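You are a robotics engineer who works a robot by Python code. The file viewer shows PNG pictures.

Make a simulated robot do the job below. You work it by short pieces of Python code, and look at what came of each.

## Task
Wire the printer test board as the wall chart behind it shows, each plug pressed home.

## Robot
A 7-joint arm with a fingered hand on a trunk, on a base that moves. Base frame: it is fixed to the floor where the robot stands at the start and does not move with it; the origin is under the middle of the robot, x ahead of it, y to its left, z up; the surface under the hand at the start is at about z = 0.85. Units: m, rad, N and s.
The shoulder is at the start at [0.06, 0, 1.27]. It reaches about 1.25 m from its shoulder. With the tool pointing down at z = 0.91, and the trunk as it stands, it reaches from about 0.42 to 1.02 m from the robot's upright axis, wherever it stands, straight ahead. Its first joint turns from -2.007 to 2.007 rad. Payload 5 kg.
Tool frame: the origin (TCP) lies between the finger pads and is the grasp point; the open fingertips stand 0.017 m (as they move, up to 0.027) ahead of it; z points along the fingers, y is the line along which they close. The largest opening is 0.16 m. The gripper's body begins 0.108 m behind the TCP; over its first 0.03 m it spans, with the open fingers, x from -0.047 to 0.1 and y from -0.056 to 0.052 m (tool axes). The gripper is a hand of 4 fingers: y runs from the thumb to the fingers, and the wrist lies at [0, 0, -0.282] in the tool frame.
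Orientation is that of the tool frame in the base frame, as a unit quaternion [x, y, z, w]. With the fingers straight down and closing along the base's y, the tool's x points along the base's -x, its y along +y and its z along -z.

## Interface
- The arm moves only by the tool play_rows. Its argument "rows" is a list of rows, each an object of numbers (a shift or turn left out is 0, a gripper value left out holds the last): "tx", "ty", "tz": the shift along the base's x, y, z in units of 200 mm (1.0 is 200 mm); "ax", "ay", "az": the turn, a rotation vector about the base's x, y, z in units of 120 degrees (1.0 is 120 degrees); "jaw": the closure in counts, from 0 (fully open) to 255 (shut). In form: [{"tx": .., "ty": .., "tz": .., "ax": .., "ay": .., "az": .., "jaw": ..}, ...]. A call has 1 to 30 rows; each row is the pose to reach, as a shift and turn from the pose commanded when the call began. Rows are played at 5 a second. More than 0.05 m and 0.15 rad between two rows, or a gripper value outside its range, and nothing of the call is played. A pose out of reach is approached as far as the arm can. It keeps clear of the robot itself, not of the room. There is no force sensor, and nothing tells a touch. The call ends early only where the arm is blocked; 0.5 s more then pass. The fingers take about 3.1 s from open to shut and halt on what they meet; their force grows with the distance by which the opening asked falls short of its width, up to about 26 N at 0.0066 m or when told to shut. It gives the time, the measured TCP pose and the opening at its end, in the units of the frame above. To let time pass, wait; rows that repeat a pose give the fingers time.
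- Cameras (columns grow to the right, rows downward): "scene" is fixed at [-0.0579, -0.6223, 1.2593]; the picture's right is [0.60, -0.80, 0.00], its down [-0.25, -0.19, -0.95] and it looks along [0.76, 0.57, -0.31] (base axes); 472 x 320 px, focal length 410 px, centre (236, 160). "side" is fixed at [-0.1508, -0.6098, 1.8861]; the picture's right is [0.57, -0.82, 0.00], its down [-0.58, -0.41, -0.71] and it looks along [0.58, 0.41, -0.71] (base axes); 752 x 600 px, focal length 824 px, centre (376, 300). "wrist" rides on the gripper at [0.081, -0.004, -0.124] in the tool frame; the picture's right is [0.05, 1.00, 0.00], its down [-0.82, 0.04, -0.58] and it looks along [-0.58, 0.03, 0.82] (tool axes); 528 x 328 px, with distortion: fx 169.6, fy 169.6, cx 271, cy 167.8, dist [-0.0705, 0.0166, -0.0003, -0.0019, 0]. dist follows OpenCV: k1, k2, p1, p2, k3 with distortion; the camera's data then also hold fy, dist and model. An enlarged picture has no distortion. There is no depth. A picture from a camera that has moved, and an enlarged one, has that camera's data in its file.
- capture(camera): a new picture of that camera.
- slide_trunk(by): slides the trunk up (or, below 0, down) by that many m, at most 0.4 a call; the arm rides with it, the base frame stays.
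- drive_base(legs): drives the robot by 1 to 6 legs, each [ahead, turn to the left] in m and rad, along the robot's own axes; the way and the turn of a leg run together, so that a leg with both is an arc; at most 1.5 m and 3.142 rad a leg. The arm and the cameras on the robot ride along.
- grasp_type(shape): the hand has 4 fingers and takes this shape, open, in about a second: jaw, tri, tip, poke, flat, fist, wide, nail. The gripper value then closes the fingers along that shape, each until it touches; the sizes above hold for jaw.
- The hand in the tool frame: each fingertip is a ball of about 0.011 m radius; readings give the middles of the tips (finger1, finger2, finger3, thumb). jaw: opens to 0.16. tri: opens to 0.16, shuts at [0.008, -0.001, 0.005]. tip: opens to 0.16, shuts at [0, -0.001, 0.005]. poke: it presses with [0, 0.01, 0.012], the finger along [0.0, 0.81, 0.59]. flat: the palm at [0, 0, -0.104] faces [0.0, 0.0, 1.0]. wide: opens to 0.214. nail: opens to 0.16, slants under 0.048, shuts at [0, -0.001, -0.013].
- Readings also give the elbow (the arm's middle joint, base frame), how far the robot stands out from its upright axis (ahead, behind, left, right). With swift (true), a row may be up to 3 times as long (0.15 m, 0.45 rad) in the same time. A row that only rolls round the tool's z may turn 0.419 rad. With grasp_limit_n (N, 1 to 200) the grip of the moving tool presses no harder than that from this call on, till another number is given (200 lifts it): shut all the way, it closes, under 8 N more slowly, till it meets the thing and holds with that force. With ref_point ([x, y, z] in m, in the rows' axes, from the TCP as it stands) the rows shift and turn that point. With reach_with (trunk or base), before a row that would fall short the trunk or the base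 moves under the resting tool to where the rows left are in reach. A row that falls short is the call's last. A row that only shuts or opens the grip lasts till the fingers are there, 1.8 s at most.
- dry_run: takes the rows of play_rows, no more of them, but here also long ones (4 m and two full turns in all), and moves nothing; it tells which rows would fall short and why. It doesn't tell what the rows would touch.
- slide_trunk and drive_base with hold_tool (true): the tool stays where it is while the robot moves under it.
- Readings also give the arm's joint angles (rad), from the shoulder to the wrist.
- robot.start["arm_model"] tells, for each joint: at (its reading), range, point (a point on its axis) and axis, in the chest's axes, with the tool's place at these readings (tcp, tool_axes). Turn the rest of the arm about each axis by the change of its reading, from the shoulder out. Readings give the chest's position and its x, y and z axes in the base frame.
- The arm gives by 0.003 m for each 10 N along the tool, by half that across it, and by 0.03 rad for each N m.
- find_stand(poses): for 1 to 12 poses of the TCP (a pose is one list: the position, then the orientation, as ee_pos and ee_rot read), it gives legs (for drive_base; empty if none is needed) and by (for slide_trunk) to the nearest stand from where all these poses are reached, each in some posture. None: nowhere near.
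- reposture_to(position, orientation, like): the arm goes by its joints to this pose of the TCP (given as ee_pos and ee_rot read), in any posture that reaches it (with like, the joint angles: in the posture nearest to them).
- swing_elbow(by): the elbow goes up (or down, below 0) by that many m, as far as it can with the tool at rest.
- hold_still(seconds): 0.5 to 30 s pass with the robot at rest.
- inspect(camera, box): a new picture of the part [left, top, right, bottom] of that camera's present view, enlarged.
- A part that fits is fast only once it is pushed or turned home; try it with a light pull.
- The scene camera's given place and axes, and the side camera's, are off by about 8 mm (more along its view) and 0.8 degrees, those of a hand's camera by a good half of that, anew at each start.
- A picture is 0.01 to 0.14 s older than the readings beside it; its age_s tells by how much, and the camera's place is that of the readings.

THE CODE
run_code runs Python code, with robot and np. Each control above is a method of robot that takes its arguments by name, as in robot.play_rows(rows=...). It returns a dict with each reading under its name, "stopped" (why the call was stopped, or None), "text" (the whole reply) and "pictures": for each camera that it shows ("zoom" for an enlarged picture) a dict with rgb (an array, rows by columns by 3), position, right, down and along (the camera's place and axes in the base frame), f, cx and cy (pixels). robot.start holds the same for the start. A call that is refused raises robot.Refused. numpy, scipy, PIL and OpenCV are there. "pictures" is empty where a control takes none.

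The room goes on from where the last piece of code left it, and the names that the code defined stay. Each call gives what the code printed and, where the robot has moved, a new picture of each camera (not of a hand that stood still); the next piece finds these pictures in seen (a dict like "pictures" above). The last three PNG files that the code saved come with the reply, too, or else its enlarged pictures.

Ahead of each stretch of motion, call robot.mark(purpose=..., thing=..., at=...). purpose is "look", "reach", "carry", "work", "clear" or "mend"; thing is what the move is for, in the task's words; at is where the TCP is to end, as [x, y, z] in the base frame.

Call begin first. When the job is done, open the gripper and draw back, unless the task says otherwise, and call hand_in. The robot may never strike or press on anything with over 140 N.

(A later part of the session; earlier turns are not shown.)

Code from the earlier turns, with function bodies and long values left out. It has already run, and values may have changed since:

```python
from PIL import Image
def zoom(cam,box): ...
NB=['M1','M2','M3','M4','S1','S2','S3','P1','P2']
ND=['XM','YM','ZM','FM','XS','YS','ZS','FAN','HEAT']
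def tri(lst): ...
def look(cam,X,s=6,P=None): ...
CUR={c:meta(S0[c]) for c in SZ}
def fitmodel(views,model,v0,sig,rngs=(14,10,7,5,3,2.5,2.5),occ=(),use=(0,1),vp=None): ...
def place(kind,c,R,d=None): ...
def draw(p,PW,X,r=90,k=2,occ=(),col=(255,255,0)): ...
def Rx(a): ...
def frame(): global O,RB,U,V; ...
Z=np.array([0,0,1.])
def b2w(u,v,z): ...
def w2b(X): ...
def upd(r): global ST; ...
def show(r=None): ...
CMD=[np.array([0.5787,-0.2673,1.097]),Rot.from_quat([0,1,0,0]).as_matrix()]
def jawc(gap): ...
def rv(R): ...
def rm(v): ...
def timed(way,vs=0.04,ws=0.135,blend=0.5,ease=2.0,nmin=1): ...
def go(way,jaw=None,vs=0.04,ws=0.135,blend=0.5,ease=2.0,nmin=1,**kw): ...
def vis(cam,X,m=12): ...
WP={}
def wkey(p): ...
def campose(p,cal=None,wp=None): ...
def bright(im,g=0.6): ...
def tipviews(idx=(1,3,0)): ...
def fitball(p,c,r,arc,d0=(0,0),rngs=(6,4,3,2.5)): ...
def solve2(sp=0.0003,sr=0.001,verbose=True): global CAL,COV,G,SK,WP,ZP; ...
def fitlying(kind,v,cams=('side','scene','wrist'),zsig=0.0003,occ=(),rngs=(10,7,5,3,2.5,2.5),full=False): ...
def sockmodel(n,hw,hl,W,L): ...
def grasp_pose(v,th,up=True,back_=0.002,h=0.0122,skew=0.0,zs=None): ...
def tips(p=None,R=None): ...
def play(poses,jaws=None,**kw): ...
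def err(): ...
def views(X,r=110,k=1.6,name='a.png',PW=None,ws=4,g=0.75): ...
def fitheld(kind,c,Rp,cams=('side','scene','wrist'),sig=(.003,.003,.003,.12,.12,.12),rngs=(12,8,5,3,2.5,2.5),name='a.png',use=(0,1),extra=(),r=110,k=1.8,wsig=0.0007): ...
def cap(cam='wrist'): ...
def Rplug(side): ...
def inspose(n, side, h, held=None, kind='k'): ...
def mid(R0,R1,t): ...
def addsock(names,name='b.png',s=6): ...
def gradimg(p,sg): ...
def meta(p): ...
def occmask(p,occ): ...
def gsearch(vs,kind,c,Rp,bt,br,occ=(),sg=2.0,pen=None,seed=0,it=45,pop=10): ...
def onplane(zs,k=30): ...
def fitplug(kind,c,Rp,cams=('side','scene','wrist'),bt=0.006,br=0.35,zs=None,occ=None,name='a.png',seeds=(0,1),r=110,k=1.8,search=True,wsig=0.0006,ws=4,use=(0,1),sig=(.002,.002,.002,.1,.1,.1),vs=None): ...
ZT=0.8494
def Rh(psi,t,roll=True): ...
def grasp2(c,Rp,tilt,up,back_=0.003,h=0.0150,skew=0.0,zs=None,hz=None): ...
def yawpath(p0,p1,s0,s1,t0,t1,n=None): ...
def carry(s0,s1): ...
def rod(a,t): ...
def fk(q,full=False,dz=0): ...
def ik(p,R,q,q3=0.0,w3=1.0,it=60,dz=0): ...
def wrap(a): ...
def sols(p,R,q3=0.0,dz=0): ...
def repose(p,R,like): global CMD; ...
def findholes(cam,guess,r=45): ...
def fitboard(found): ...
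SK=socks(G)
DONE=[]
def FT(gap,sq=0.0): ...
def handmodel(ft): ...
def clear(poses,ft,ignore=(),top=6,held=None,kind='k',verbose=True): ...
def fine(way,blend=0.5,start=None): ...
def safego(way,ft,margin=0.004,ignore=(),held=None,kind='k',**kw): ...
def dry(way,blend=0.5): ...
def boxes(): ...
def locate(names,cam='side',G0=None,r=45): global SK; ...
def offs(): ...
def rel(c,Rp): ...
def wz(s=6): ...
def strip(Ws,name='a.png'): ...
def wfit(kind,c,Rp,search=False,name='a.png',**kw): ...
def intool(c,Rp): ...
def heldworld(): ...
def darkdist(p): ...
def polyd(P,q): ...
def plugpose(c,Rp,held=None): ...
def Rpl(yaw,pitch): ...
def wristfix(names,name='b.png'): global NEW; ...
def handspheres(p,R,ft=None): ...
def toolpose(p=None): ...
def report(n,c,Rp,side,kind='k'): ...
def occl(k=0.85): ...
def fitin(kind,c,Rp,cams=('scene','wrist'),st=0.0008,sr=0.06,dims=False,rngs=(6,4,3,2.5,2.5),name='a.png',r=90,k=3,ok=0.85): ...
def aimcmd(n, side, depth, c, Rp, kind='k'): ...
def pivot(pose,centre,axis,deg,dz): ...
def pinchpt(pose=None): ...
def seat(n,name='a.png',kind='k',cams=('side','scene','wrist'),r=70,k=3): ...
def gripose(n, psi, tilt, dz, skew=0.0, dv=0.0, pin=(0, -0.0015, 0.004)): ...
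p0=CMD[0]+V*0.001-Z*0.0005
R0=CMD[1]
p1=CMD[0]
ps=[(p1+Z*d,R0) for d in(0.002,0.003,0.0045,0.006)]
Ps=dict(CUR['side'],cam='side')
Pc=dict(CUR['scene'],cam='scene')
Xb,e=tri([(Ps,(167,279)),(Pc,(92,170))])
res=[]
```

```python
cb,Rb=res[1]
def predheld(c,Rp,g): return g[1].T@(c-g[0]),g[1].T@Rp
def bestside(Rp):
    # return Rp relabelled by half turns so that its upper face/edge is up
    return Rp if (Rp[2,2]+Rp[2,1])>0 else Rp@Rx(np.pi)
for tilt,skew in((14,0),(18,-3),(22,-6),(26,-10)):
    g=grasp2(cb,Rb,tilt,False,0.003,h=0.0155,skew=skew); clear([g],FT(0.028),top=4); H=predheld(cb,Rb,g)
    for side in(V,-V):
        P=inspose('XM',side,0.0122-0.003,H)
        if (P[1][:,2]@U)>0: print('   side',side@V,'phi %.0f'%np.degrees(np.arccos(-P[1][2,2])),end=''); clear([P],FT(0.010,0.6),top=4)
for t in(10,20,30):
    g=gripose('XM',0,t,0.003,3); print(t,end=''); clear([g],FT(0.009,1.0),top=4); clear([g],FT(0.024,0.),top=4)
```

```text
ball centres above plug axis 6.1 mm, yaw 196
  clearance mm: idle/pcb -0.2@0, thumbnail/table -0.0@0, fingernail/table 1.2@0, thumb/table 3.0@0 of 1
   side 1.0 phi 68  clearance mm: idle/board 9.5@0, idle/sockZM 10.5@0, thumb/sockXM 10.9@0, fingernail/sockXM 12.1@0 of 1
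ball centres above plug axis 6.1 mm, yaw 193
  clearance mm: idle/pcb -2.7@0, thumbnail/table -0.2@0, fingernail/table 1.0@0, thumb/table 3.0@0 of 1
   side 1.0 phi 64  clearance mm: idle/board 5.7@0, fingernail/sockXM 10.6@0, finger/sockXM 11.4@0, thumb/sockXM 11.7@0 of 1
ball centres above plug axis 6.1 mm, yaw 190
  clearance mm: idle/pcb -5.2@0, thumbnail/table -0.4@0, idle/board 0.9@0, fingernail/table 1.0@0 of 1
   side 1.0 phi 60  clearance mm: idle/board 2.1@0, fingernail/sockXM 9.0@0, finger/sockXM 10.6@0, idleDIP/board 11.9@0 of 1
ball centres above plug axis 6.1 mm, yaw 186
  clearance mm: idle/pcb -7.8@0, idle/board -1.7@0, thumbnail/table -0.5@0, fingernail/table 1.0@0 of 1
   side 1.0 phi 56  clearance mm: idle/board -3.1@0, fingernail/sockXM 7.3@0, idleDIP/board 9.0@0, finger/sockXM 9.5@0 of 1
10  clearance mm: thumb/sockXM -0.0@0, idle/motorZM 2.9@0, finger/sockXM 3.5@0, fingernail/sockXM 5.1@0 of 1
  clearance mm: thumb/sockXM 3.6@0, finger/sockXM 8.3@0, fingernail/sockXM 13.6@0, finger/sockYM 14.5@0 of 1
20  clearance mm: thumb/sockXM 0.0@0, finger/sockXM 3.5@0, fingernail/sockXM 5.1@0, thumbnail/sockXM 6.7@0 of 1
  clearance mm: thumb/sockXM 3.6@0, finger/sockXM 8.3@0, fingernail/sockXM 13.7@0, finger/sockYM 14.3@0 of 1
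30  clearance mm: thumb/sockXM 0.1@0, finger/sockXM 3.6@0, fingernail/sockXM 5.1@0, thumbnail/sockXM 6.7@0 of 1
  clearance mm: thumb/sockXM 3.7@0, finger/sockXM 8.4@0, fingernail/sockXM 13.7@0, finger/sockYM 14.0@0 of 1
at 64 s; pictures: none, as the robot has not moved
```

```python
pg,Rg=grasp2(cb,Rb,11,False,0.003,h=0.0153,skew=0); clear([(pg,Rg)],FT(0.028),top=4)
p0,R0=CMD
way=[(p0+Z*0.03-V*0.012,R0),(p0+Z*0.065-V*0.04-U*0.03,Rh(70,8)),(b2w(-0.11,0.13,0.97),Rh(25,-8)),(pg+Z*0.06,Rg),(pg+Z*0.022,Rg)]
m=clear(fine(way),FT(0.028),ignore=[('thumb','plugM2'),('finger','plugM2')]); r=dry(way); assert m>0.002 and 'every' in r['text']
robot.mark(purpose='clear',thing='plug in M2',at=way[1][0].tolist())
play([(p0,R0)],jawc(0.028),grasp_limit_n=5)
robot.mark(purpose='reach',thing='black lead, second plug',at=pg.tolist())
go(way,vs=0.03,ws=0.12,ease=2); show(); L=wristfix(['XM','YM','ZM','M1','M3'],None); err()
cb,Rb=fitplug('k',cb,Rb,bt=0.003,br=0.12,zs=ZT,seeds=(0,),occ=occl(),wsig=2e-4); seat('M2','b.png',cams=('side','scene'))
```

```text
ball centres above plug axis 5.9 mm, yaw 196
  clearance mm: thumbnail/table -0.0@0, fingernail/table 1.1@0, idle/pcb 1.4@0, thumb/table 2.8@0 of 1
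  clearance mm: thumb/sockM2 9.3@0, idle/plugM2 13.1@65, finger/sockM2 15.1@0, thumbnail/pcb 15.8@0, idle/sockM2 16.8@66, thumbnail/sockM2 17.4@0 of 67
  dry 13 rows: every row is in reach
t 69.5 stop None pos [0.5324, 0.3057, 0.8923] rot [0.995, -0.012, -0.098, 0.024] gap 0.0271
 tips [[0.0301, 0.1229, -0.0151], [0.0001, 0.0241, 0.0072], [-0.0301, 0.1243, -0.0146], [-0.0004, -0.0271, 0.0048]]
 q [0.105, 1.077, 0.853, 1.918, 2.178, -0.867, -0.239] elbow [0.5135, -0.0164, 1.4799]
XM not in view
YM not in view
ZM not in view
M1 d=0.171 seen-model (u,v) mm [ 0.02 -0.24]
M3 d=0.230 seen-model (u,v) mm [ 1.46 -1.02]
  wrist fix [-0.15 -1.   -0.98] [ 0.13 -0.44  0.66] res mm [ 0.01 -0.07 -0.36  0.05]
 cam-derived - cmd (mm, board axes) [ 1.13 -0.44 -0.77] deg [-0.28 -0.13 -0.61]  ee-cmd [ 0.94 -0.23  0.69] [-0.18  0.17  0.1 ]
scores [np.float64(0.548)]
uvz [-0.097   0.2325  0.8572] yaw(board),pitch,roll [-164.4    9.5   91.4] low 0.8479 wcam [0.1 0.1 0. ] sd [0.16 0.14 0.16] [0.7 0.4 0.6] [(87, 0.72), (62, 0.37), (91, 0.86)] 9s
at 69 s; pictures: scene, wrist, side, a.png, b.png
```

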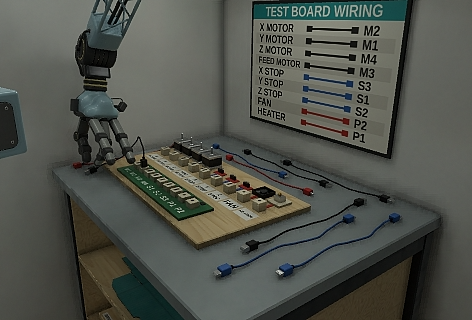

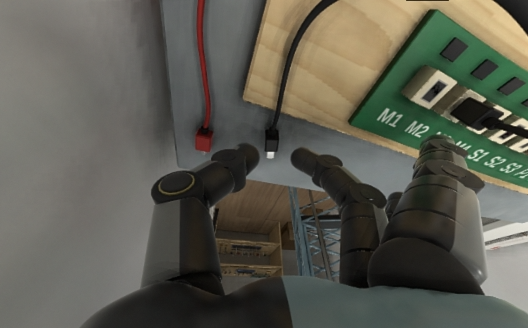

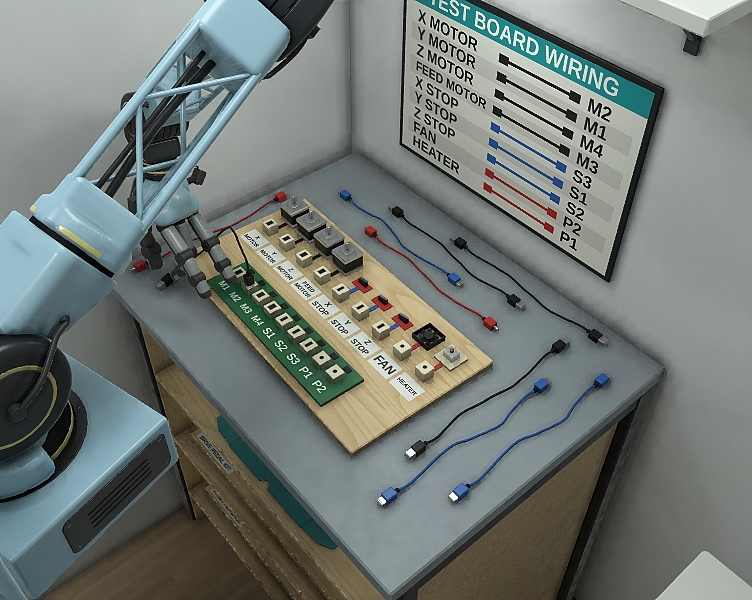

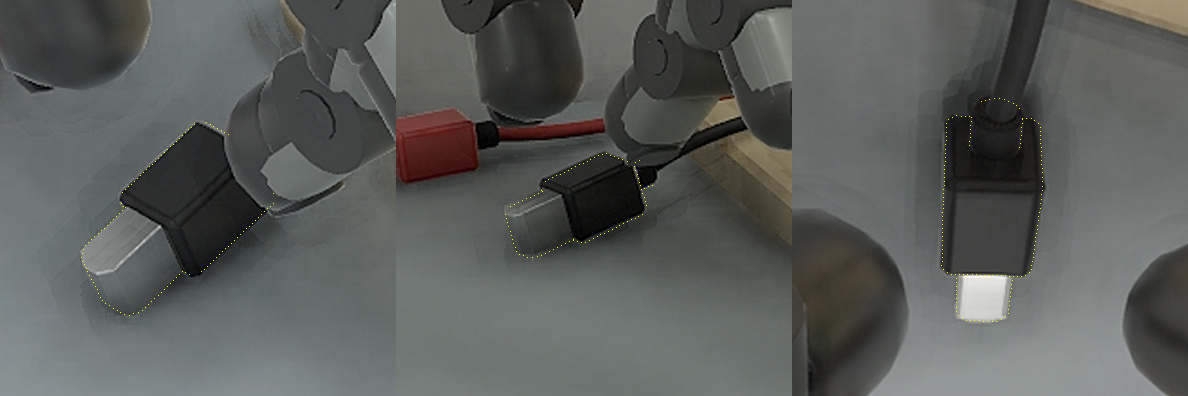

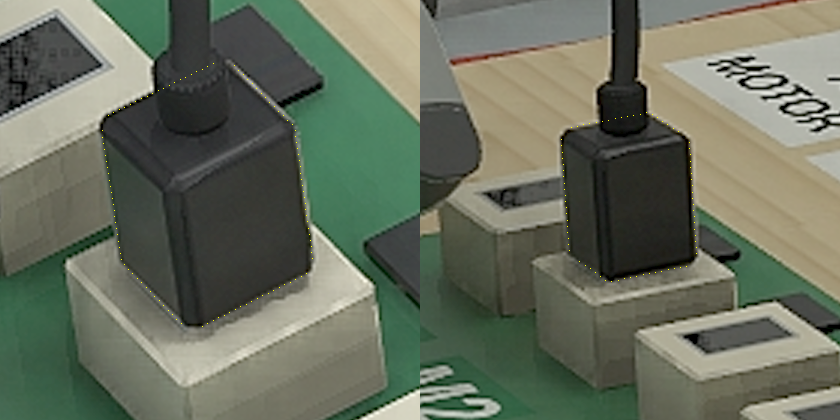

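```python
WP.pop(wkey(CUR['wrist']),None)
def seen_ok(X,extra=()):
    o,_=campose(dict(CUR['wrist'],cam='wrist'))
    for d in(U*0.007,-U*0.007,V*0.006,-V*0.006):
        D=X+d-o
        for c,r in handspheres(*toolpose())+[(SK[n]+Z*h,0.012) for n in DONE for h in(0.007,0.017)]+list(extra):
            t=np.clip((c-o)@D/(D@D),0,1)
            if np.linalg.norm(o+D*t-c)<r and np.linalg.norm(c-o)>r+0.002: return False
        if not vis('wrist',X+d*1.5,3): return False
    return abs(D[2])/np.linalg.norm(D)>0.17
def autofix(extra=(),name=None,maxn=8,skip=()):
    ns=[n for n in NB+ND if n not in DONE and n not in skip and seen_ok(SK[n],extra)]; o=CUR['wrist']['position']; ns=sorted(ns,key=lambda n:np.linalg.norm(SK[n]-o))[:maxn]
    if len(ns)>=1: wristfix(ns,name)
    else: print('  no socket in wrist view')
    err(); return ns
cb,Rb=fitplug('k',res[1][0],res[1][1],search=False,occ=occl(),wsig=8e-4,name=None)
def posest():
    pf,_=fk(ST['joint angles']); return (toolpose()[0]+np.array(ST['ee_pos'])+pf)/3-CMD[0]
e=posest(); print(e@RB*1e3)
pg,Rg=grasp2(cb,Rb,11,False,0.003,h=0.0150,skew=0); H=predheld(cb,Rb,(pg,Rg)); pg=pg-e*0.7
I1=inspose('XM',V,0.0122+0.03,H); I2=inspose('XM',V,0.0122+0.005,H)
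wayc=[(pg+Z*0.04,Rg),(b2w(-0.06,0.235,0.97),mid(Rg,I1[1],0.45)),(I1[0]-U*0.02+Z*0.02,I1[1]),I2]
r=dry([(pg,Rg)]+wayc); clear(fine(wayc,start=(pg+Z*0.01,Rg)),FT(0.010,0.6),held=H); assert 'every' in r['text']
go([(pg,Rg)],vs=0.012,ease=1.5); print(posest()@RB*1e3)
play([(pg,Rg)],255,grasp_limit_n=5); show(); print(posest()@RB*1e3)
ch,Rhd=fitplug('k',cb,Rb,bt=0.003,br=0.12,seeds=(0,),occ=occl()); rel(ch,Rhd)
```

```text
uvz [-0.0979  0.2311  0.8583] yaw(board),pitch,roll [-163.7    8.6   91.1] low 0.8493 wcam [ 0.1  0.3 -0.3] sd [0.22 0.22 0.2 ] [0.7 0.4 0.6] [(87, 0.78), (63, 0.81), (93, 0.77)] 2s
[ 0.7277 -1.2897  0.1582]
ball centres above plug axis 5.7 mm, yaw 196
  dry 13 rows: every row is in reach
  clearance mm: HELD/sockXM 5.0@59, idle/sockZM 5.7@59, idle/pcb 5.9@0, idle/board 12.0@0, idle/sockM1 14.1@0, thumbnail/table 15.5@0 of 60
[-0.8355 -0.4341  2.0403]
t 71.9 stop None pos [0.5315, 0.3062, 0.8719] rot [0.995, -0.007, -0.095, 0.025] gap 0.0092
 tips [[0.0293, 0.1188, -0.0101], [0.0, 0.0144, 0.0076], [-0.0301, 0.1138, -0.0074], [-0.0003, -0.0182, 0.0039]]
 q [0.084, 1.107, 0.831, 1.906, 2.15, -0.848, -0.23] elbow [0.5211, -0.0048, 1.4663]
[-0.6515 -0.573   2.3516]
scores [np.float64(0.417)]
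uvz [-0.0982  0.2333  0.8587] yaw(board),pitch,roll [-166.3    9.7   90.7] low 0.8493 wcam [ 0.6 -0.4 -0.2] sd [0.25 0.28 0.27] [1.  0.4 0.6] [(67, 0.66), (45, 0.51), (85, 0.74)] 17s
  finger, thumb in plug frame [ -1.1   5.4 -16.2] [-0.1  8.1 16.5]
at 72 s; pictures: scene, wrist, side, a.png
```

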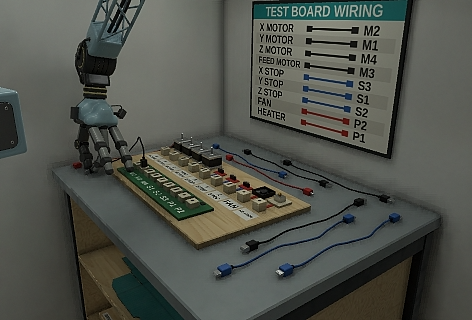

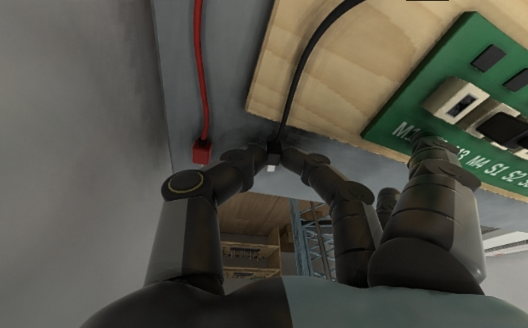

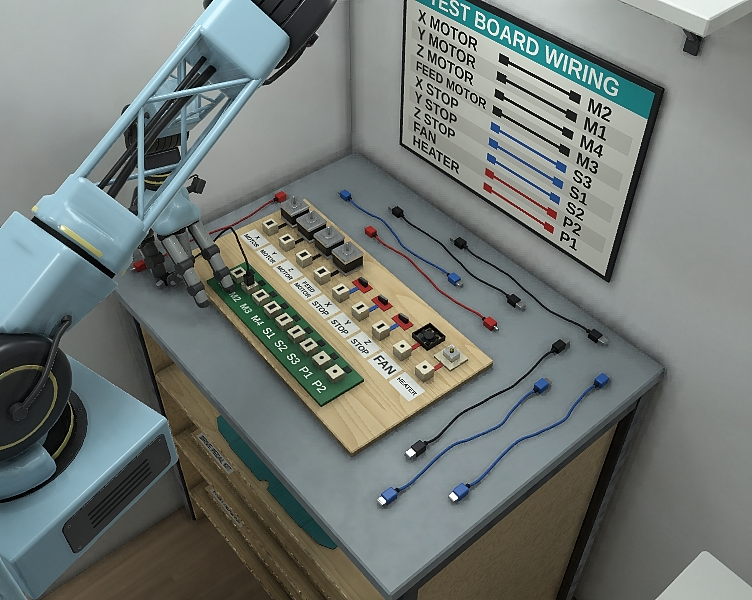

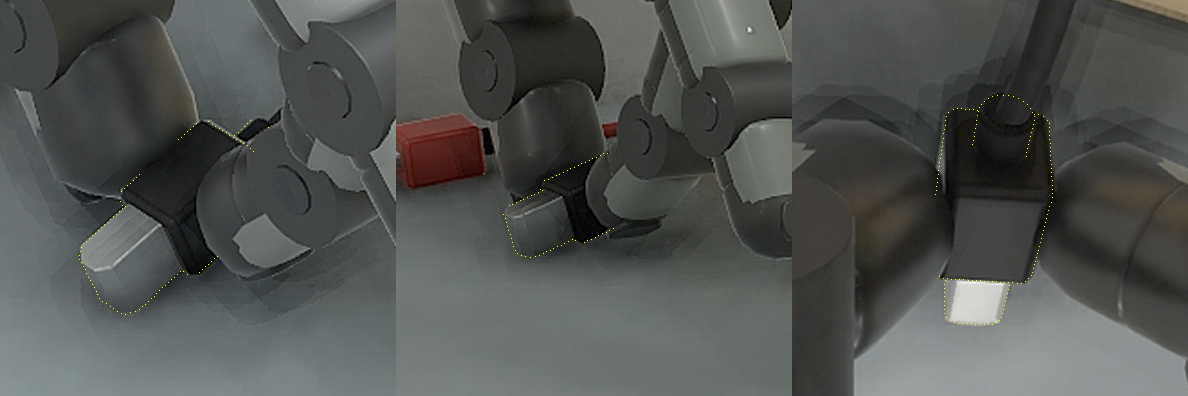

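```python
HELD=intool(ch,Rhd); SIDE=V
I1=inspose('XM',V,0.0122+0.03); I2=inspose('XM',V,0.0122+0.007)
wayc=[(CMD[0]+Z*0.04,CMD[1]),(b2w(-0.06,0.235,0.97),mid(CMD[1],I1[1],0.45)),(I1[0]-U*0.02+Z*0.02,I1[1]),I2]
robot.mark(purpose='carry',thing='black lead plug to X MOTOR',at=I2[0].tolist())
m=clear(fine(wayc,start=(CMD[0]+Z*0.006,CMD[1])),FT(0.010,0.6),held=HELD); r=dry(wayc); assert m>0.001 and 'every' in r['text']
go(wayc,vs=0.02,ws=0.1,ease=2.5); show(); autofix()
ch,Rhd=fitplug('k',*heldworld(),bt=0.002,br=0.15,seeds=(0,),occ=occl(),wsig=1e-4,name=None)
ch,Rhd=fitin('k',ch,Rhd,cams=('side','scene','wrist'),k=2.3); report('XM',ch,Rhd,V); rel(ch,Rhd)
```

```text
clearance mm: idle/pcb 1.9@0, HELD/sockXM 7.0@59, idle/board 8.0@0, HELD/table 9.9@0, idle/sockZM 10.2@59, thumbnail/table 11.5@0 of 60
  dry 13 rows: every row is in reach
t 76.6 stop None pos [0.7191, 0.2375, 0.9168] rot [0.813, -0.119, 0.557, 0.12] gap 0.0078
 tips [[0.0302, 0.1084, -0.0025], [0.0, 0.0144, 0.0076], [-0.0295, 0.1102, -0.0034], [-0.0003, -0.0182, 0.0039]]
 q [-0.428, 1.096, 0.276, 2.019, 0.958, -1.384, 1.319] elbow [0.4783, 0.2022, 1.4628]
ZM d=0.224 seen-model (u,v) mm [1.23 0.3 ]
YS d=0.349 seen-model (u,v) mm [1.72 0.13]
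ZS d=0.397 seen-model (u,v) mm [1.91 0.19]
  wrist fix [0.08 0.38 0.25] [-0.12  0.16  0.13] res mm [ 0.01  0.01 -0.03 -0.02  0.02  0.01]
 cam-derived - cmd (mm, board axes) [-1.73 -0.91 -1.96] deg [-0.24  0.34 -0.29]  ee-cmd [-0.21 -0.48 -0.84] [-0.03  0.03 -0.29]
scores [np.float64(0.432)]
uvz [0.1146 0.2226 0.9127] yaw(board),pitch,roll [158.3  87.8  68.6] low 0.8903 wcam [-0.  0.  0.] sd [0.14 0.11 0.21] [1.1 0.4 0.6] [(34, 0.74), (21, 0.71), (86, 0.72)] 9s
  fit shift [-0.06 -0.07  0.34] [-2.2  0.6  0.7] sd [0.13 0.09 0.04] [0.6 0.2 0.3] [(45, 0.76), (28, 0.61), (179, 0.63)] []
  tip - slot (u,v,z) mm [-3.17 -0.59  5.03] turn about u,v,z [0.2 2.7 1.9] thetap 18.1
  finger, thumb in plug frame [ -1.    5.7 -16.3] [ 0.4  7.1 16.4]
at 77 s; pictures: scene, wrist, side, a.png
```

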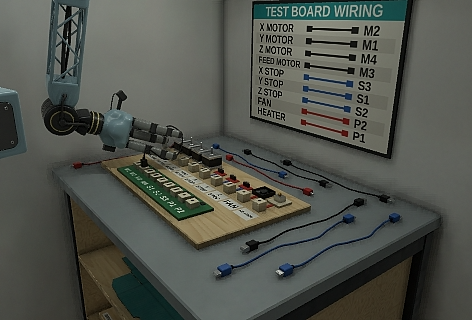

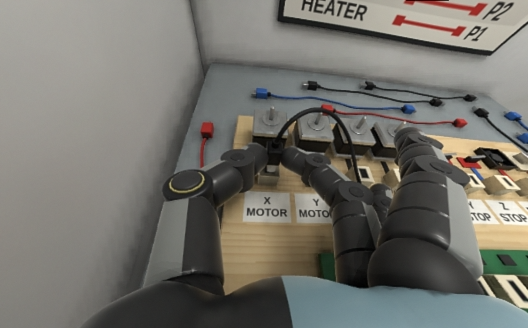

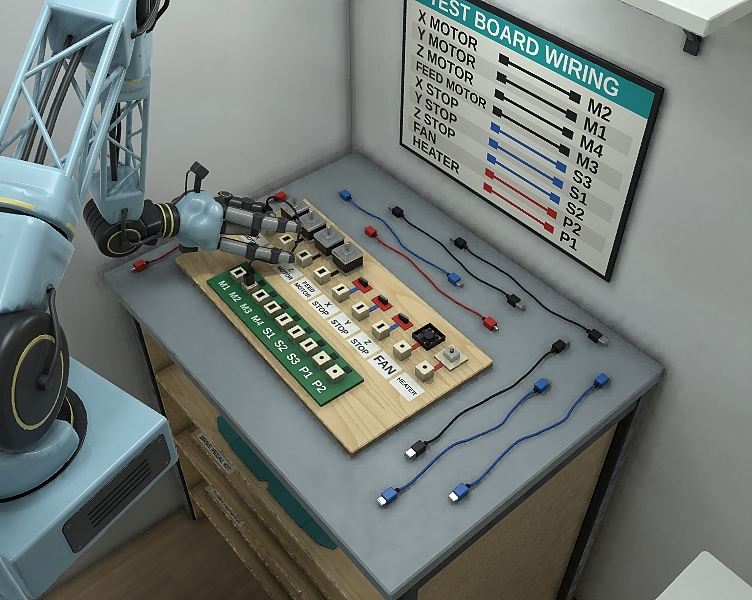

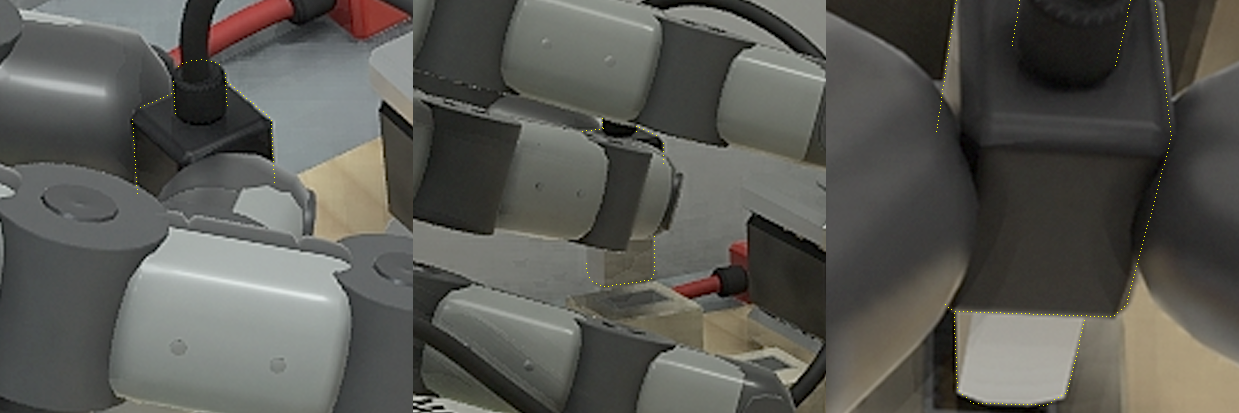

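```python
HELD=intool(ch,Rhd)
def actual(P):  # where the tool should really be for command P, given the present offset
    p,R=toolpose(); D=P[1]@CMD[1].T; return P[0]+(p-CMD[0]),D@R
A1=aimcmd('XM',V,-0.002,ch,Rhd); A2=aimcmd('XM',V,0.003,ch,Rhd)
m=clear([actual(A1),actual(A2)],ST['fingertips']); assert m>0
robot.mark(purpose='work',thing='black lead plug into X MOTOR',at=A2[0].tolist())
play(timed([tuple(CMD),A1],0.003,ease=1)+[A1]+timed([A1,A2],0.003,ease=1)); show(); autofix()
ch,Rhd=fitin('k',*heldworld(),cams=('side','scene','wrist'),k=2.3,st=0.001); report('XM',ch,Rhd,V); rel(ch,Rhd)
```

```text
clearance mm: thumb/sockXM 7.4@1, idle/sockZM 10.4@1, finger/sockXM 10.6@1, thumbnail/sockXM 11.0@1, fingernail/sockXM 11.6@1, idle/board 12.3@1 of 2
t 78.6 stop None pos [0.7202, 0.2392, 0.9086] rot [0.798, -0.127, 0.574, 0.133] gap 0.0078
 tips [[0.0297, 0.1096, -0.0045], [0.0, 0.0144, 0.0076], [-0.0304, 0.1099, -0.0039], [-0.0003, -0.0182, 0.0039]]
 q [-0.45, 1.14, 0.264, 1.979, 0.981, -1.436, 1.332] elbow [0.4785, 0.2124, 1.4414]
ZM d=0.219 seen-model (u,v) mm [-0.79  2.03]
YS d=0.348 seen-model (u,v) mm [-0.87  4.01]
ZS d=0.397 seen-model (u,v) mm [-0.94  4.83]
  wrist fix [ 0.73 -0.28 -0.62] [ 0.08  0.1  -0.02] res mm [-0.   -0.01  0.03  0.02 -0.02 -0.02]
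 cam-derived - cmd (mm, board axes) [-1.93 -1.04 -1.5 ] deg [-0.27 -0.03  0.08]  ee-cmd [-1.57  0.44 -0.57] [-0.15 -0.01  0.1 ]
  fit shift [ 0.17 -0.52 -0.08] [-1.7 -0.4 -1.9] sd [0.14 0.1  0.04] [0.6 0.2 0.4] [(50, 0.74), (16, 0.19), (174, 0.57)] []
  tip - slot (u,v,z) mm [ 1.16 -0.02 -2.53] turn about u,v,z [ 0.4 -2.3  2.1] thetap 20.0
  finger, thumb in plug frame [ -1.5   6.7 -16. ] [ 0.1  7.1 16.7]
at 79 s; pictures: scene, wrist, side, a.png
```

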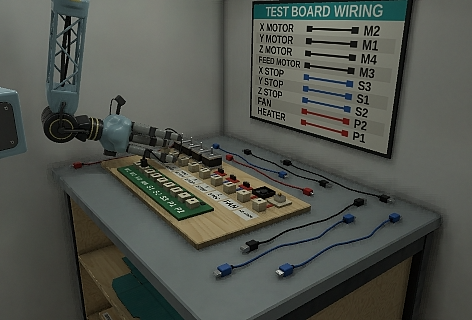

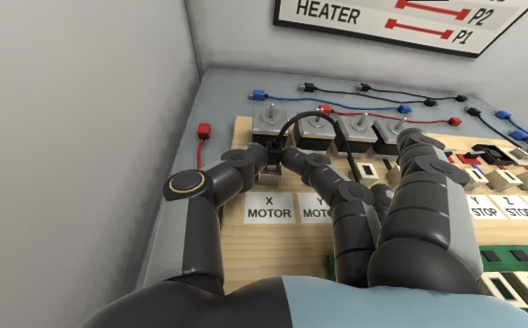

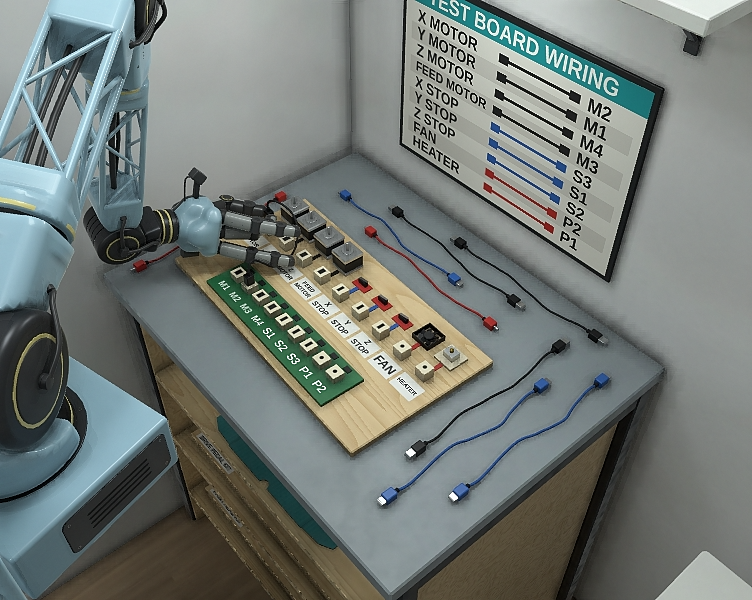

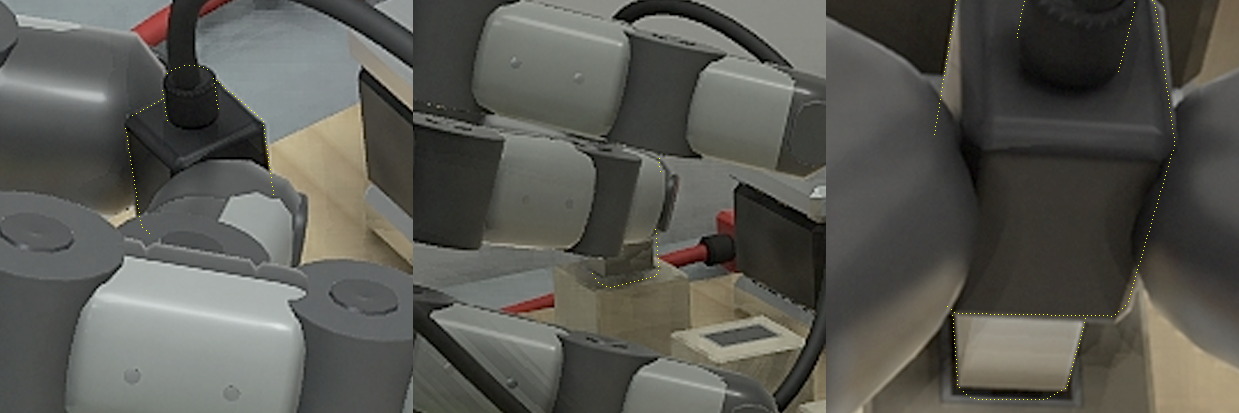

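```python
cen=pinchpt(); ax=CMD[1]@np.array([0,1,0.11]); ax[2]=0; ax/=np.linalg.norm(ax)
def upright_sign(ax): return 1 if (rm(ax*0.1)@CMD[1])[2,2]<CMD[1][2,2] else -1
ax=ax*upright_sign(ax)
ps=[pivot(CMD,cen,ax,a,dz) for a,dz in((0,-0.002),(3,-0.0035),(10,-0.0045),(18,-0.005),(26,-0.0052),(33,-0.0054),(37,-0.0055),(38,-0.0056))]
pe=(ps[-1][0]-Z*0.0042,ps[-1][1]); m=clear([actual(P) for P in ps],FT(0.009,0.7)); clear([actual(pe)],FT(0.008,1.0)); assert m>0
play(ps); show(); autofix(); seat('XM','b.png'); print([w2b(t) for t in tips()])
```

```text
clearance mm: thumb/sockXM 2.6@7, thumbnail/sockXM 6.0@7, fingernail/sockXM 6.2@7, finger/sockXM 7.0@7, idle/sockZM 7.3@0, idle/board 9.1@1 of 8
  clearance mm: thumb/sockXM -1.6@0, finger/sockXM 2.8@0, fingernail/sockXM 5.1@0, thumbnail/sockXM 5.4@0, idle/sockZM 11.5@0, fingerDIP/sockYM 14.4@0 of 1
t 80.7 stop None pos [0.7236, 0.238, 0.9064] rot [0.946, -0.131, 0.282, 0.098] gap 0.0068
 tips [[0.03, 0.107, -0.0011], [-0.0004, 0.0127, 0.0066], [-0.0305, 0.1062, -0.0015], [0.0, -0.0183, 0.005]]
 q [-0.19, 0.935, 0.435, 1.923, 1.4, -0.801, 0.695] elbow [0.4724, 0.0967, 1.534]
ZM d=0.217 seen-model (u,v) mm [-0.59  0.16]
XS d=0.301 seen-model (u,v) mm [3.4  0.48]
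YS d=0.348 seen-model (u,v) mm [-0.58  0.91]
S3 d=0.377 seen-model (u,v) mm [-0.08  0.99]
ZS d=0.398 seen-model (u,v) mm [-0.58  1.25]
P1 d=0.408 seen-model (u,v) mm [-0.23  1.27]
  wrist fix [-0.3  -0.57 -0.01] [-0.01  0.1   0.  ] res mm [ 0.02 -0.03 -0.25  0.43  0.04  0.   -0.03  0.17 -0.01  0.01  0.03 -0.1 ]
 cam-derived - cmd (mm, board axes) [-1.33  0.02 -1.04] deg [ 0.1  -0.03 -0.14]  ee-cmd [-0.36  0.21 -0.19] [ 0.17 -0.11 -0.28]
[array([0.1314, 0.1188, 0.9352]), array([0.111 , 0.2099, 0.9013]), array([0.0811, 0.116 , 0.9017]), array([0.1106, 0.2409, 0.8994])]
at 81 s; pictures: scene, wrist, side, b.png
```

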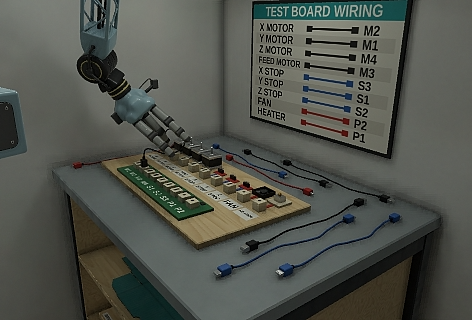

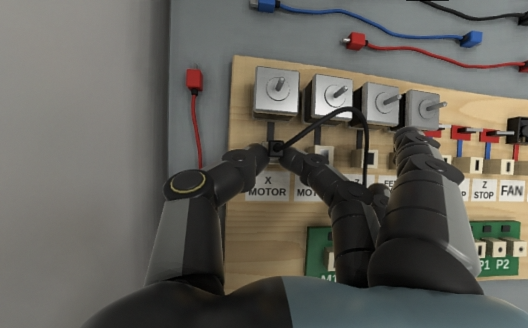

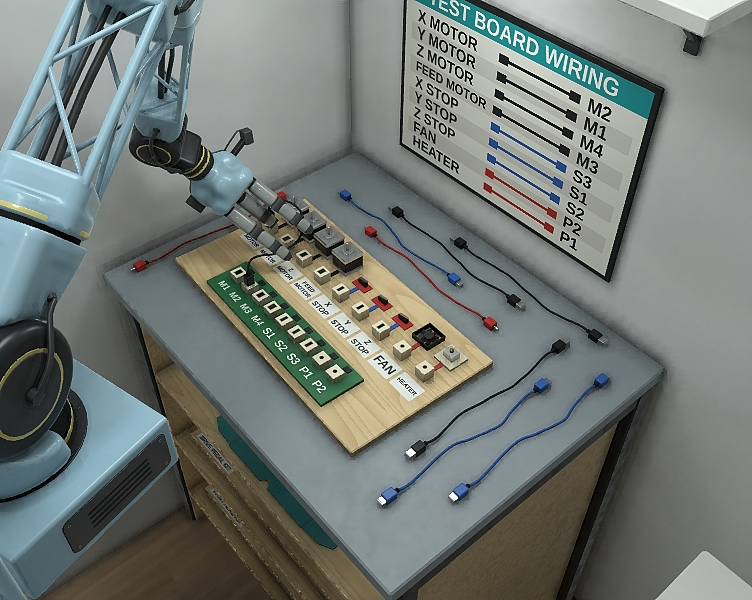

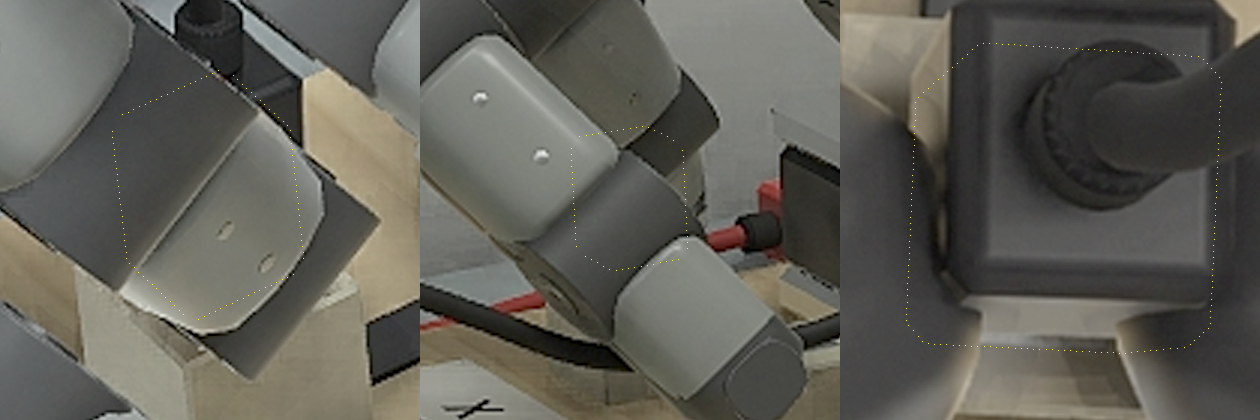

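```python
p0=CMD[0]-U*0.001; R0=CMD[1]
ps=[(p0-Z*d,R0) for d in(0,0,0.001,0.003,0.0055,0.0075,0.008)]
play(ps,255,grasp_limit_n=15); show(); autofix(skip=('XS',)); seat('XM','b.png'); print([w2b(t) for t in tips()]); clear([toolpose()],ST['fingertips'])
def depthfit(n,kind='k',cams=('side','scene','wrist'),name='a.png',h0=0.001):
    occ=occl(0.95); c=SK[n]+Z*(0.010+h0); Rp=Rplug(V); vs=[look(cm,c,6) for cm in cams]
    m=lambda w:place(kind,c+RB@w[:3],rm(RB@w[3:6])@Rp)
    w,sd,inl=fitmodel(vs,m,np.zeros(6),[.001,.001,.003,.05,.05,.04],(12,8,5,3,2.5,2.5),occ=occ,use=(0,2))
    print('  %s proud %.1f mm (sd %.1f), off'%(n,(w[2]+h0)*1e3,sd[2]*1e3),(w[:2]*1e3).round(1),np.degrees(w[3:]).round(1),inl)
    if name: Image.fromarray(np.hstack([bright(draw(p,m(w),c,70,3,occ),0.65) for p in vs])).save(name)
    return w[2]+h0
depthfit('XM')
```

```text
t 82.6 stop None pos [0.7223, 0.2396, 0.9027] rot [0.945, -0.13, 0.283, 0.097] gap 0.0063
 tips [[0.0303, 0.0933, 0.0036], [-0.0007, 0.0125, 0.0065], [-0.0294, 0.0963, 0.0036], [0.0006, -0.0163, 0.0034]]
 q [-0.194, 0.944, 0.433, 1.923, 1.388, -0.805, 0.709] elbow [0.4754, 0.0962, 1.5323]
YS d=0.346 seen-model (u,v) mm [-0.81  2.57]
S3 d=0.374 seen-model (u,v) mm [0.13 2.73]
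ZS d=0.397 seen-model (u,v) mm [-0.82  3.25]
P1 d=0.406 seen-model (u,v) mm [0.13 3.09]
  wrist fix [-0.02 -0.42 -0.81] [ 0.03  0.1  -0.02] res mm [-0.02 -0.04  0.04  0.02  0.02  0.02 -0.04 -0.01]
 cam-derived - cmd (mm, board axes) [-2.29  0.06  3.28] deg [ 0.15 -0.24  0.01]  ee-cmd [-1.08  1.35  4.11] [ 0.26 -0.23 -0.15]
[array([0.1325, 0.132 , 0.9263]), array([0.1088, 0.2102, 0.8975]), array([0.0832, 0.1254, 0.8932]), array([0.1082, 0.2392, 0.8976])]
  clearance mm: thumb/sockXM 0.7@0, finger/sockXM 1.9@0, fingernail/sockXM 2.0@0, thumbnail/sockXM 6.8@0, idle/sockZM 13.2@0, fingerDIP/sockYM 15.9@0 of 1
  XM proud 4.8 mm (sd 0.4), off [-1.2  0.5] [ 1.4 -1.6  1.1] [(18, 0.56), (128, 0.59)]
at 83 s; pictures: scene, wrist, side, b.png, a.png
```

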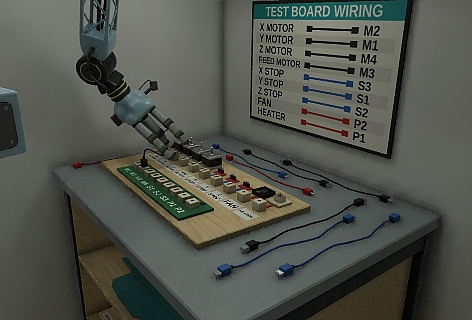

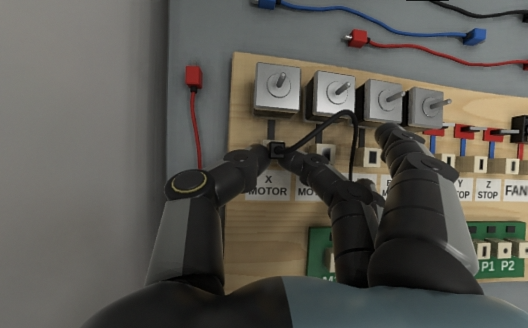

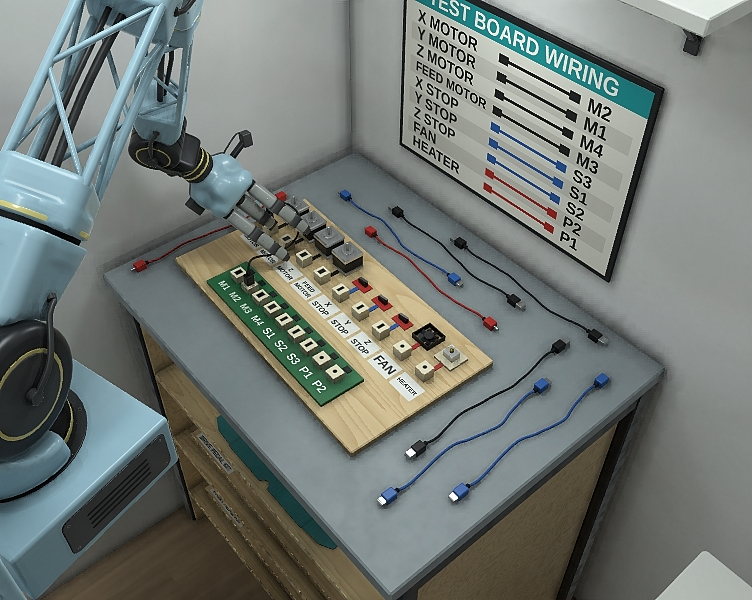

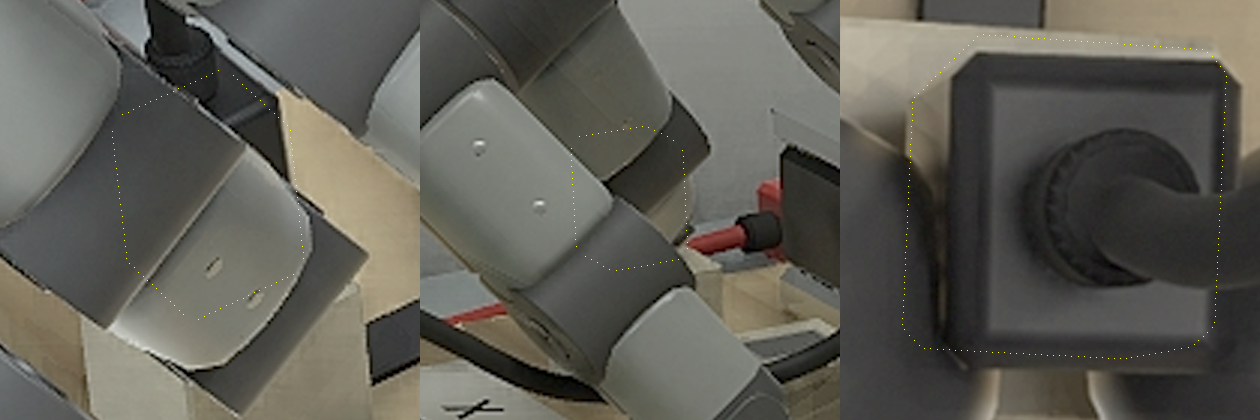

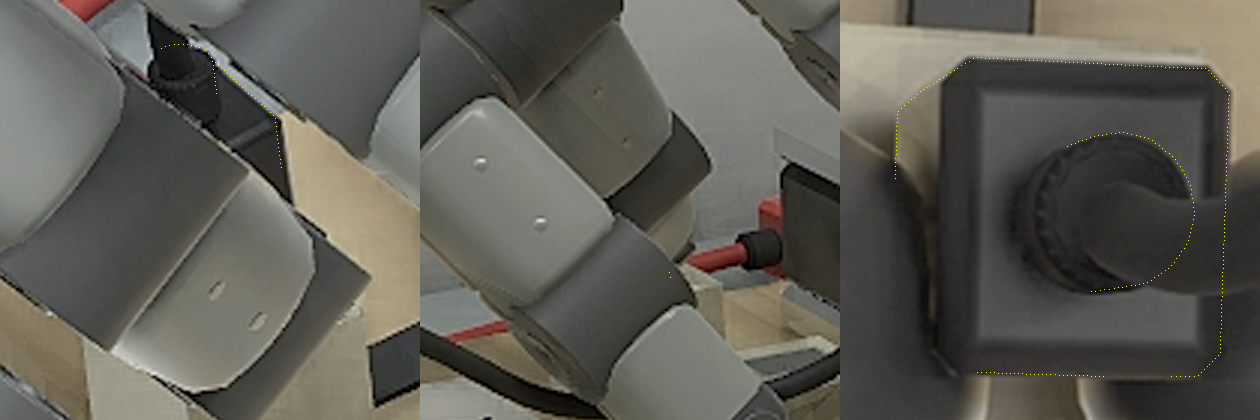

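```python
FIXOFF=np.zeros(3)
def regrip(n,psi,tilt,proud,skew=3,unload=0.0,gap=0.023,dz=0.003,off=None,margin=0.0005,ign=()):
    off=np.zeros(3) if off is None else off
    g=gripose(n,psi,tilt,proud+dz,skew); gp=(g[0]-Z*proud,g[1]); gc=(g[0]-off,g[1])
    u1=(CMD[0]+Z*unload,CMD[1]); ps=[u1,(u1[0]+Z*0.0005,u1[1])]+timed([(u1[0]+Z*0.0005,u1[1]),gc],0.006,0.1,ease=1)
    m1=clear([(p+off,R) for p,R in ps[2:]],FT(gap),top=4,ignore=ign); m2=clear([g,gp],FT(0.009,1.0),top=4,ignore=[('thumb','sock'+n),('finger','sock'+n)]+list(ign)); assert min(m1,m2)>margin,'too close'
    play(ps,jawc(gap),grasp_limit_n=20); return gc
def press(n,proud,over=0.005,shift=None,force=20):
    p0=CMD[0]+(0 if shift is None else shift); R0=CMD[1]
    play([(p0,R0)]*2,[jawc(0.016),255],grasp_limit_n=force)
    T=proud+over; play([(p0-Z*T*f,R0) for f in(0.22,0.55,0.85,1.0)])
def pull(up=0.006):
    p1,R0=CMD; play([(p1+Z*up*f,R0) for f in(0.33,0.5,0.75,1)],255,grasp_limit_n=2)
regrip('XM',0,22,0.0043,unload=0.004,off=U*-0.0012+Z*-0.0008); show(); autofix(); print([w2b(t) for t in tips()]); depthfit('XM',h0=0.004)
```

```text
clearance mm: thumb/sockXM 4.1@0, finger/sockXM 8.6@0, fingernail/sockXM 12.7@0, thumbnail/sockXM 14.7@3 of 4
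  clearance mm: idle/motorZM 9.2@1, idle/sockZM 11.2@1, fingerDIP/sockYM 15.8@1, thumbnail/board 16.0@1 of 2
t 84.5 stop None pos [0.7302, 0.2362, 0.9071] rot [0.97, -0.148, 0.18, 0.076] gap 0.0241
 tips [[0.0296, 0.1246, -0.0157], [0.0001, 0.0224, 0.0054], [-0.0298, 0.1248, -0.0153], [0.0, -0.024, 0.0046]]
 q [-0.07, 0.946, 0.527, 1.827, 1.723, -0.733, 0.33] elbow [0.4815, 0.0505, 1.5328]
XM d=0.171 seen-model (u,v) mm [1.69 0.26]
ZM d=0.216 seen-model (u,v) mm [-0.49  0.61]
M1 d=0.243 seen-model (u,v) mm [-0.7   0.43]
YS d=0.346 seen-model (u,v) mm [-0.16  0.33]
ZS d=0.396 seen-model (u,v) mm [-0.06  0.24]
P1 d=0.417 seen-model (u,v) mm [-0.17 -0.44]
P2 d=0.448 seen-model (u,v) mm [-0.27 -0.27]
  wrist fix [ 0.82 -0.56  0.01] [ 0.03 -0.05  0.1 ] res mm [-0.25  0.37  0.02 -0.02  0.08 -0.03 -0.02 -0.    0.01 -0.01 -0.24  0.16  0.03 -0.05]
 cam-derived - cmd (mm, board axes) [-2.14 -0.2  -0.24] deg [0.13 0.14 0.08]  ee-cmd [-1.05  1.18 -0.41] [ 0.2   0.12 -0.05]
[array([0.134 , 0.1003, 0.9446]), array([0.1161, 0.1995, 0.9044]), array([0.079 , 0.0989, 0.9222]), array([0.1165, 0.2457, 0.9007])]
  XM proud 5.3 mm (sd 0.5), off [-0.2  0.2] [ 1.7 -4.2  1.5] [(13, 0.31), (166, 0.67)]
at 85 s; pictures: scene, wrist, side, a.png
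```

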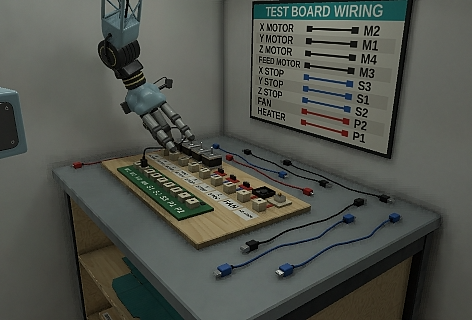

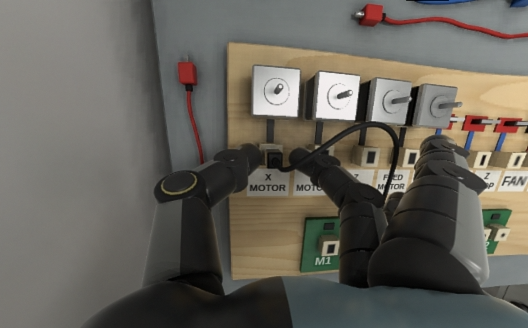

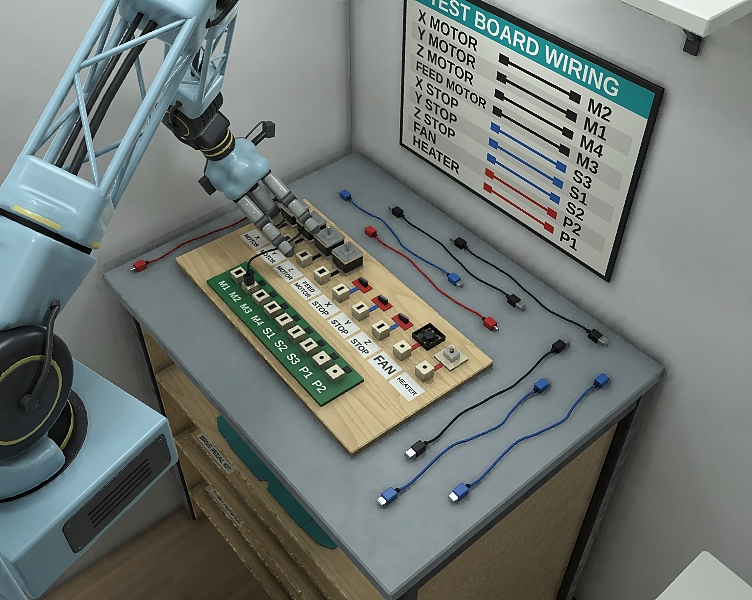

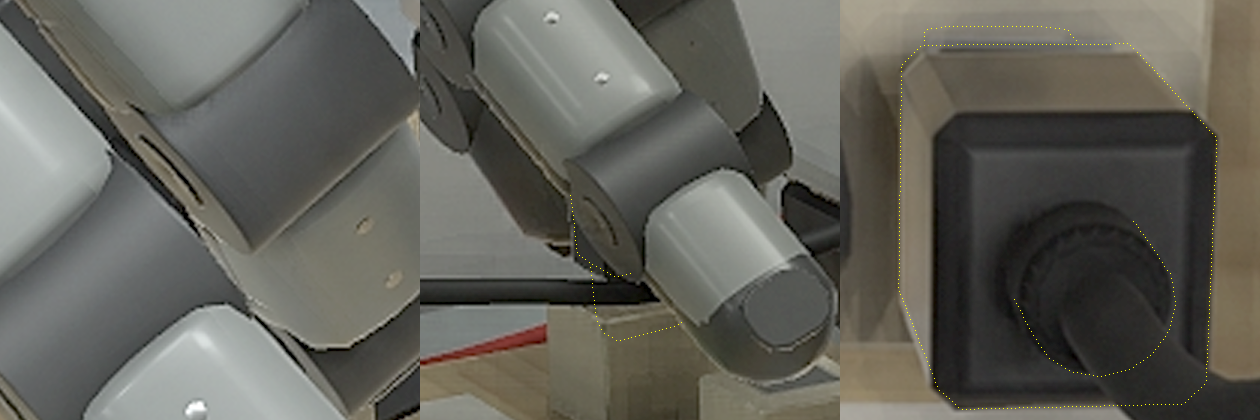

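```python
DONE.append('XM')
press('XM',0.0045,shift=V*0.0005); show(); autofix(skip=('M1',)); print([w2b(t) for t in tips()]); depthfit('XM',h0=0.001)
```

```text
t 87.7 stop None pos [0.7317, 0.2364, 0.902] rot [0.969, -0.148, 0.182, 0.076] gap 0.0162
 tips [[0.03, 0.1031, 0.0022], [-0.0001, 0.0126, 0.0041], [-0.0303, 0.0953, 0.0043], [-0.0002, -0.0177, 0.0022]]
 q [-0.073, 0.955, 0.52, 1.822, 1.712, -0.73, 0.339] elbow [0.4863, 0.0532, 1.5267]
ZM d=0.212 seen-model (u,v) mm [-0.71  0.85]
XS d=0.295 seen-model (u,v) mm [-0.63  1.44]
YS d=0.343 seen-model (u,v) mm [-0.63  1.81]
S3 d=0.384 seen-model (u,v) mm [0.3  1.86]
P1 d=0.414 seen-model (u,v) mm [0.12 2.08]
P2 d=0.445 seen-model (u,v) mm [0.18 2.35]
  wrist fix [ 0.13 -0.72 -0.95] [0.   0.02 0.05] res mm [ 0.07  0.   -0.02  0.01  0.   -0.06 -0.07  0.2   0.02 -0.02  0.02 -0.  ]
 cam-derived - cmd (mm, board axes) [-0.93 -0.59  4.39] deg [ 0.12 -0.04  0.02]  ee-cmd [0.32 1.32 3.99] [ 0.23 -0.12 -0.05]
[array([0.1424, 0.1201, 0.9214]), array([0.1168, 0.2095, 0.8998]), array([0.0874, 0.1266, 0.8962]), array([0.1166, 0.2398, 0.8986])]
  XM proud 3.2 mm (sd 1.1), off [0.  0.2] [ 0.  -2.6  0.2] [(2, 0.0), (131, 0.51)]
at 88 s; pictures: scene, wrist, side, a.png
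```

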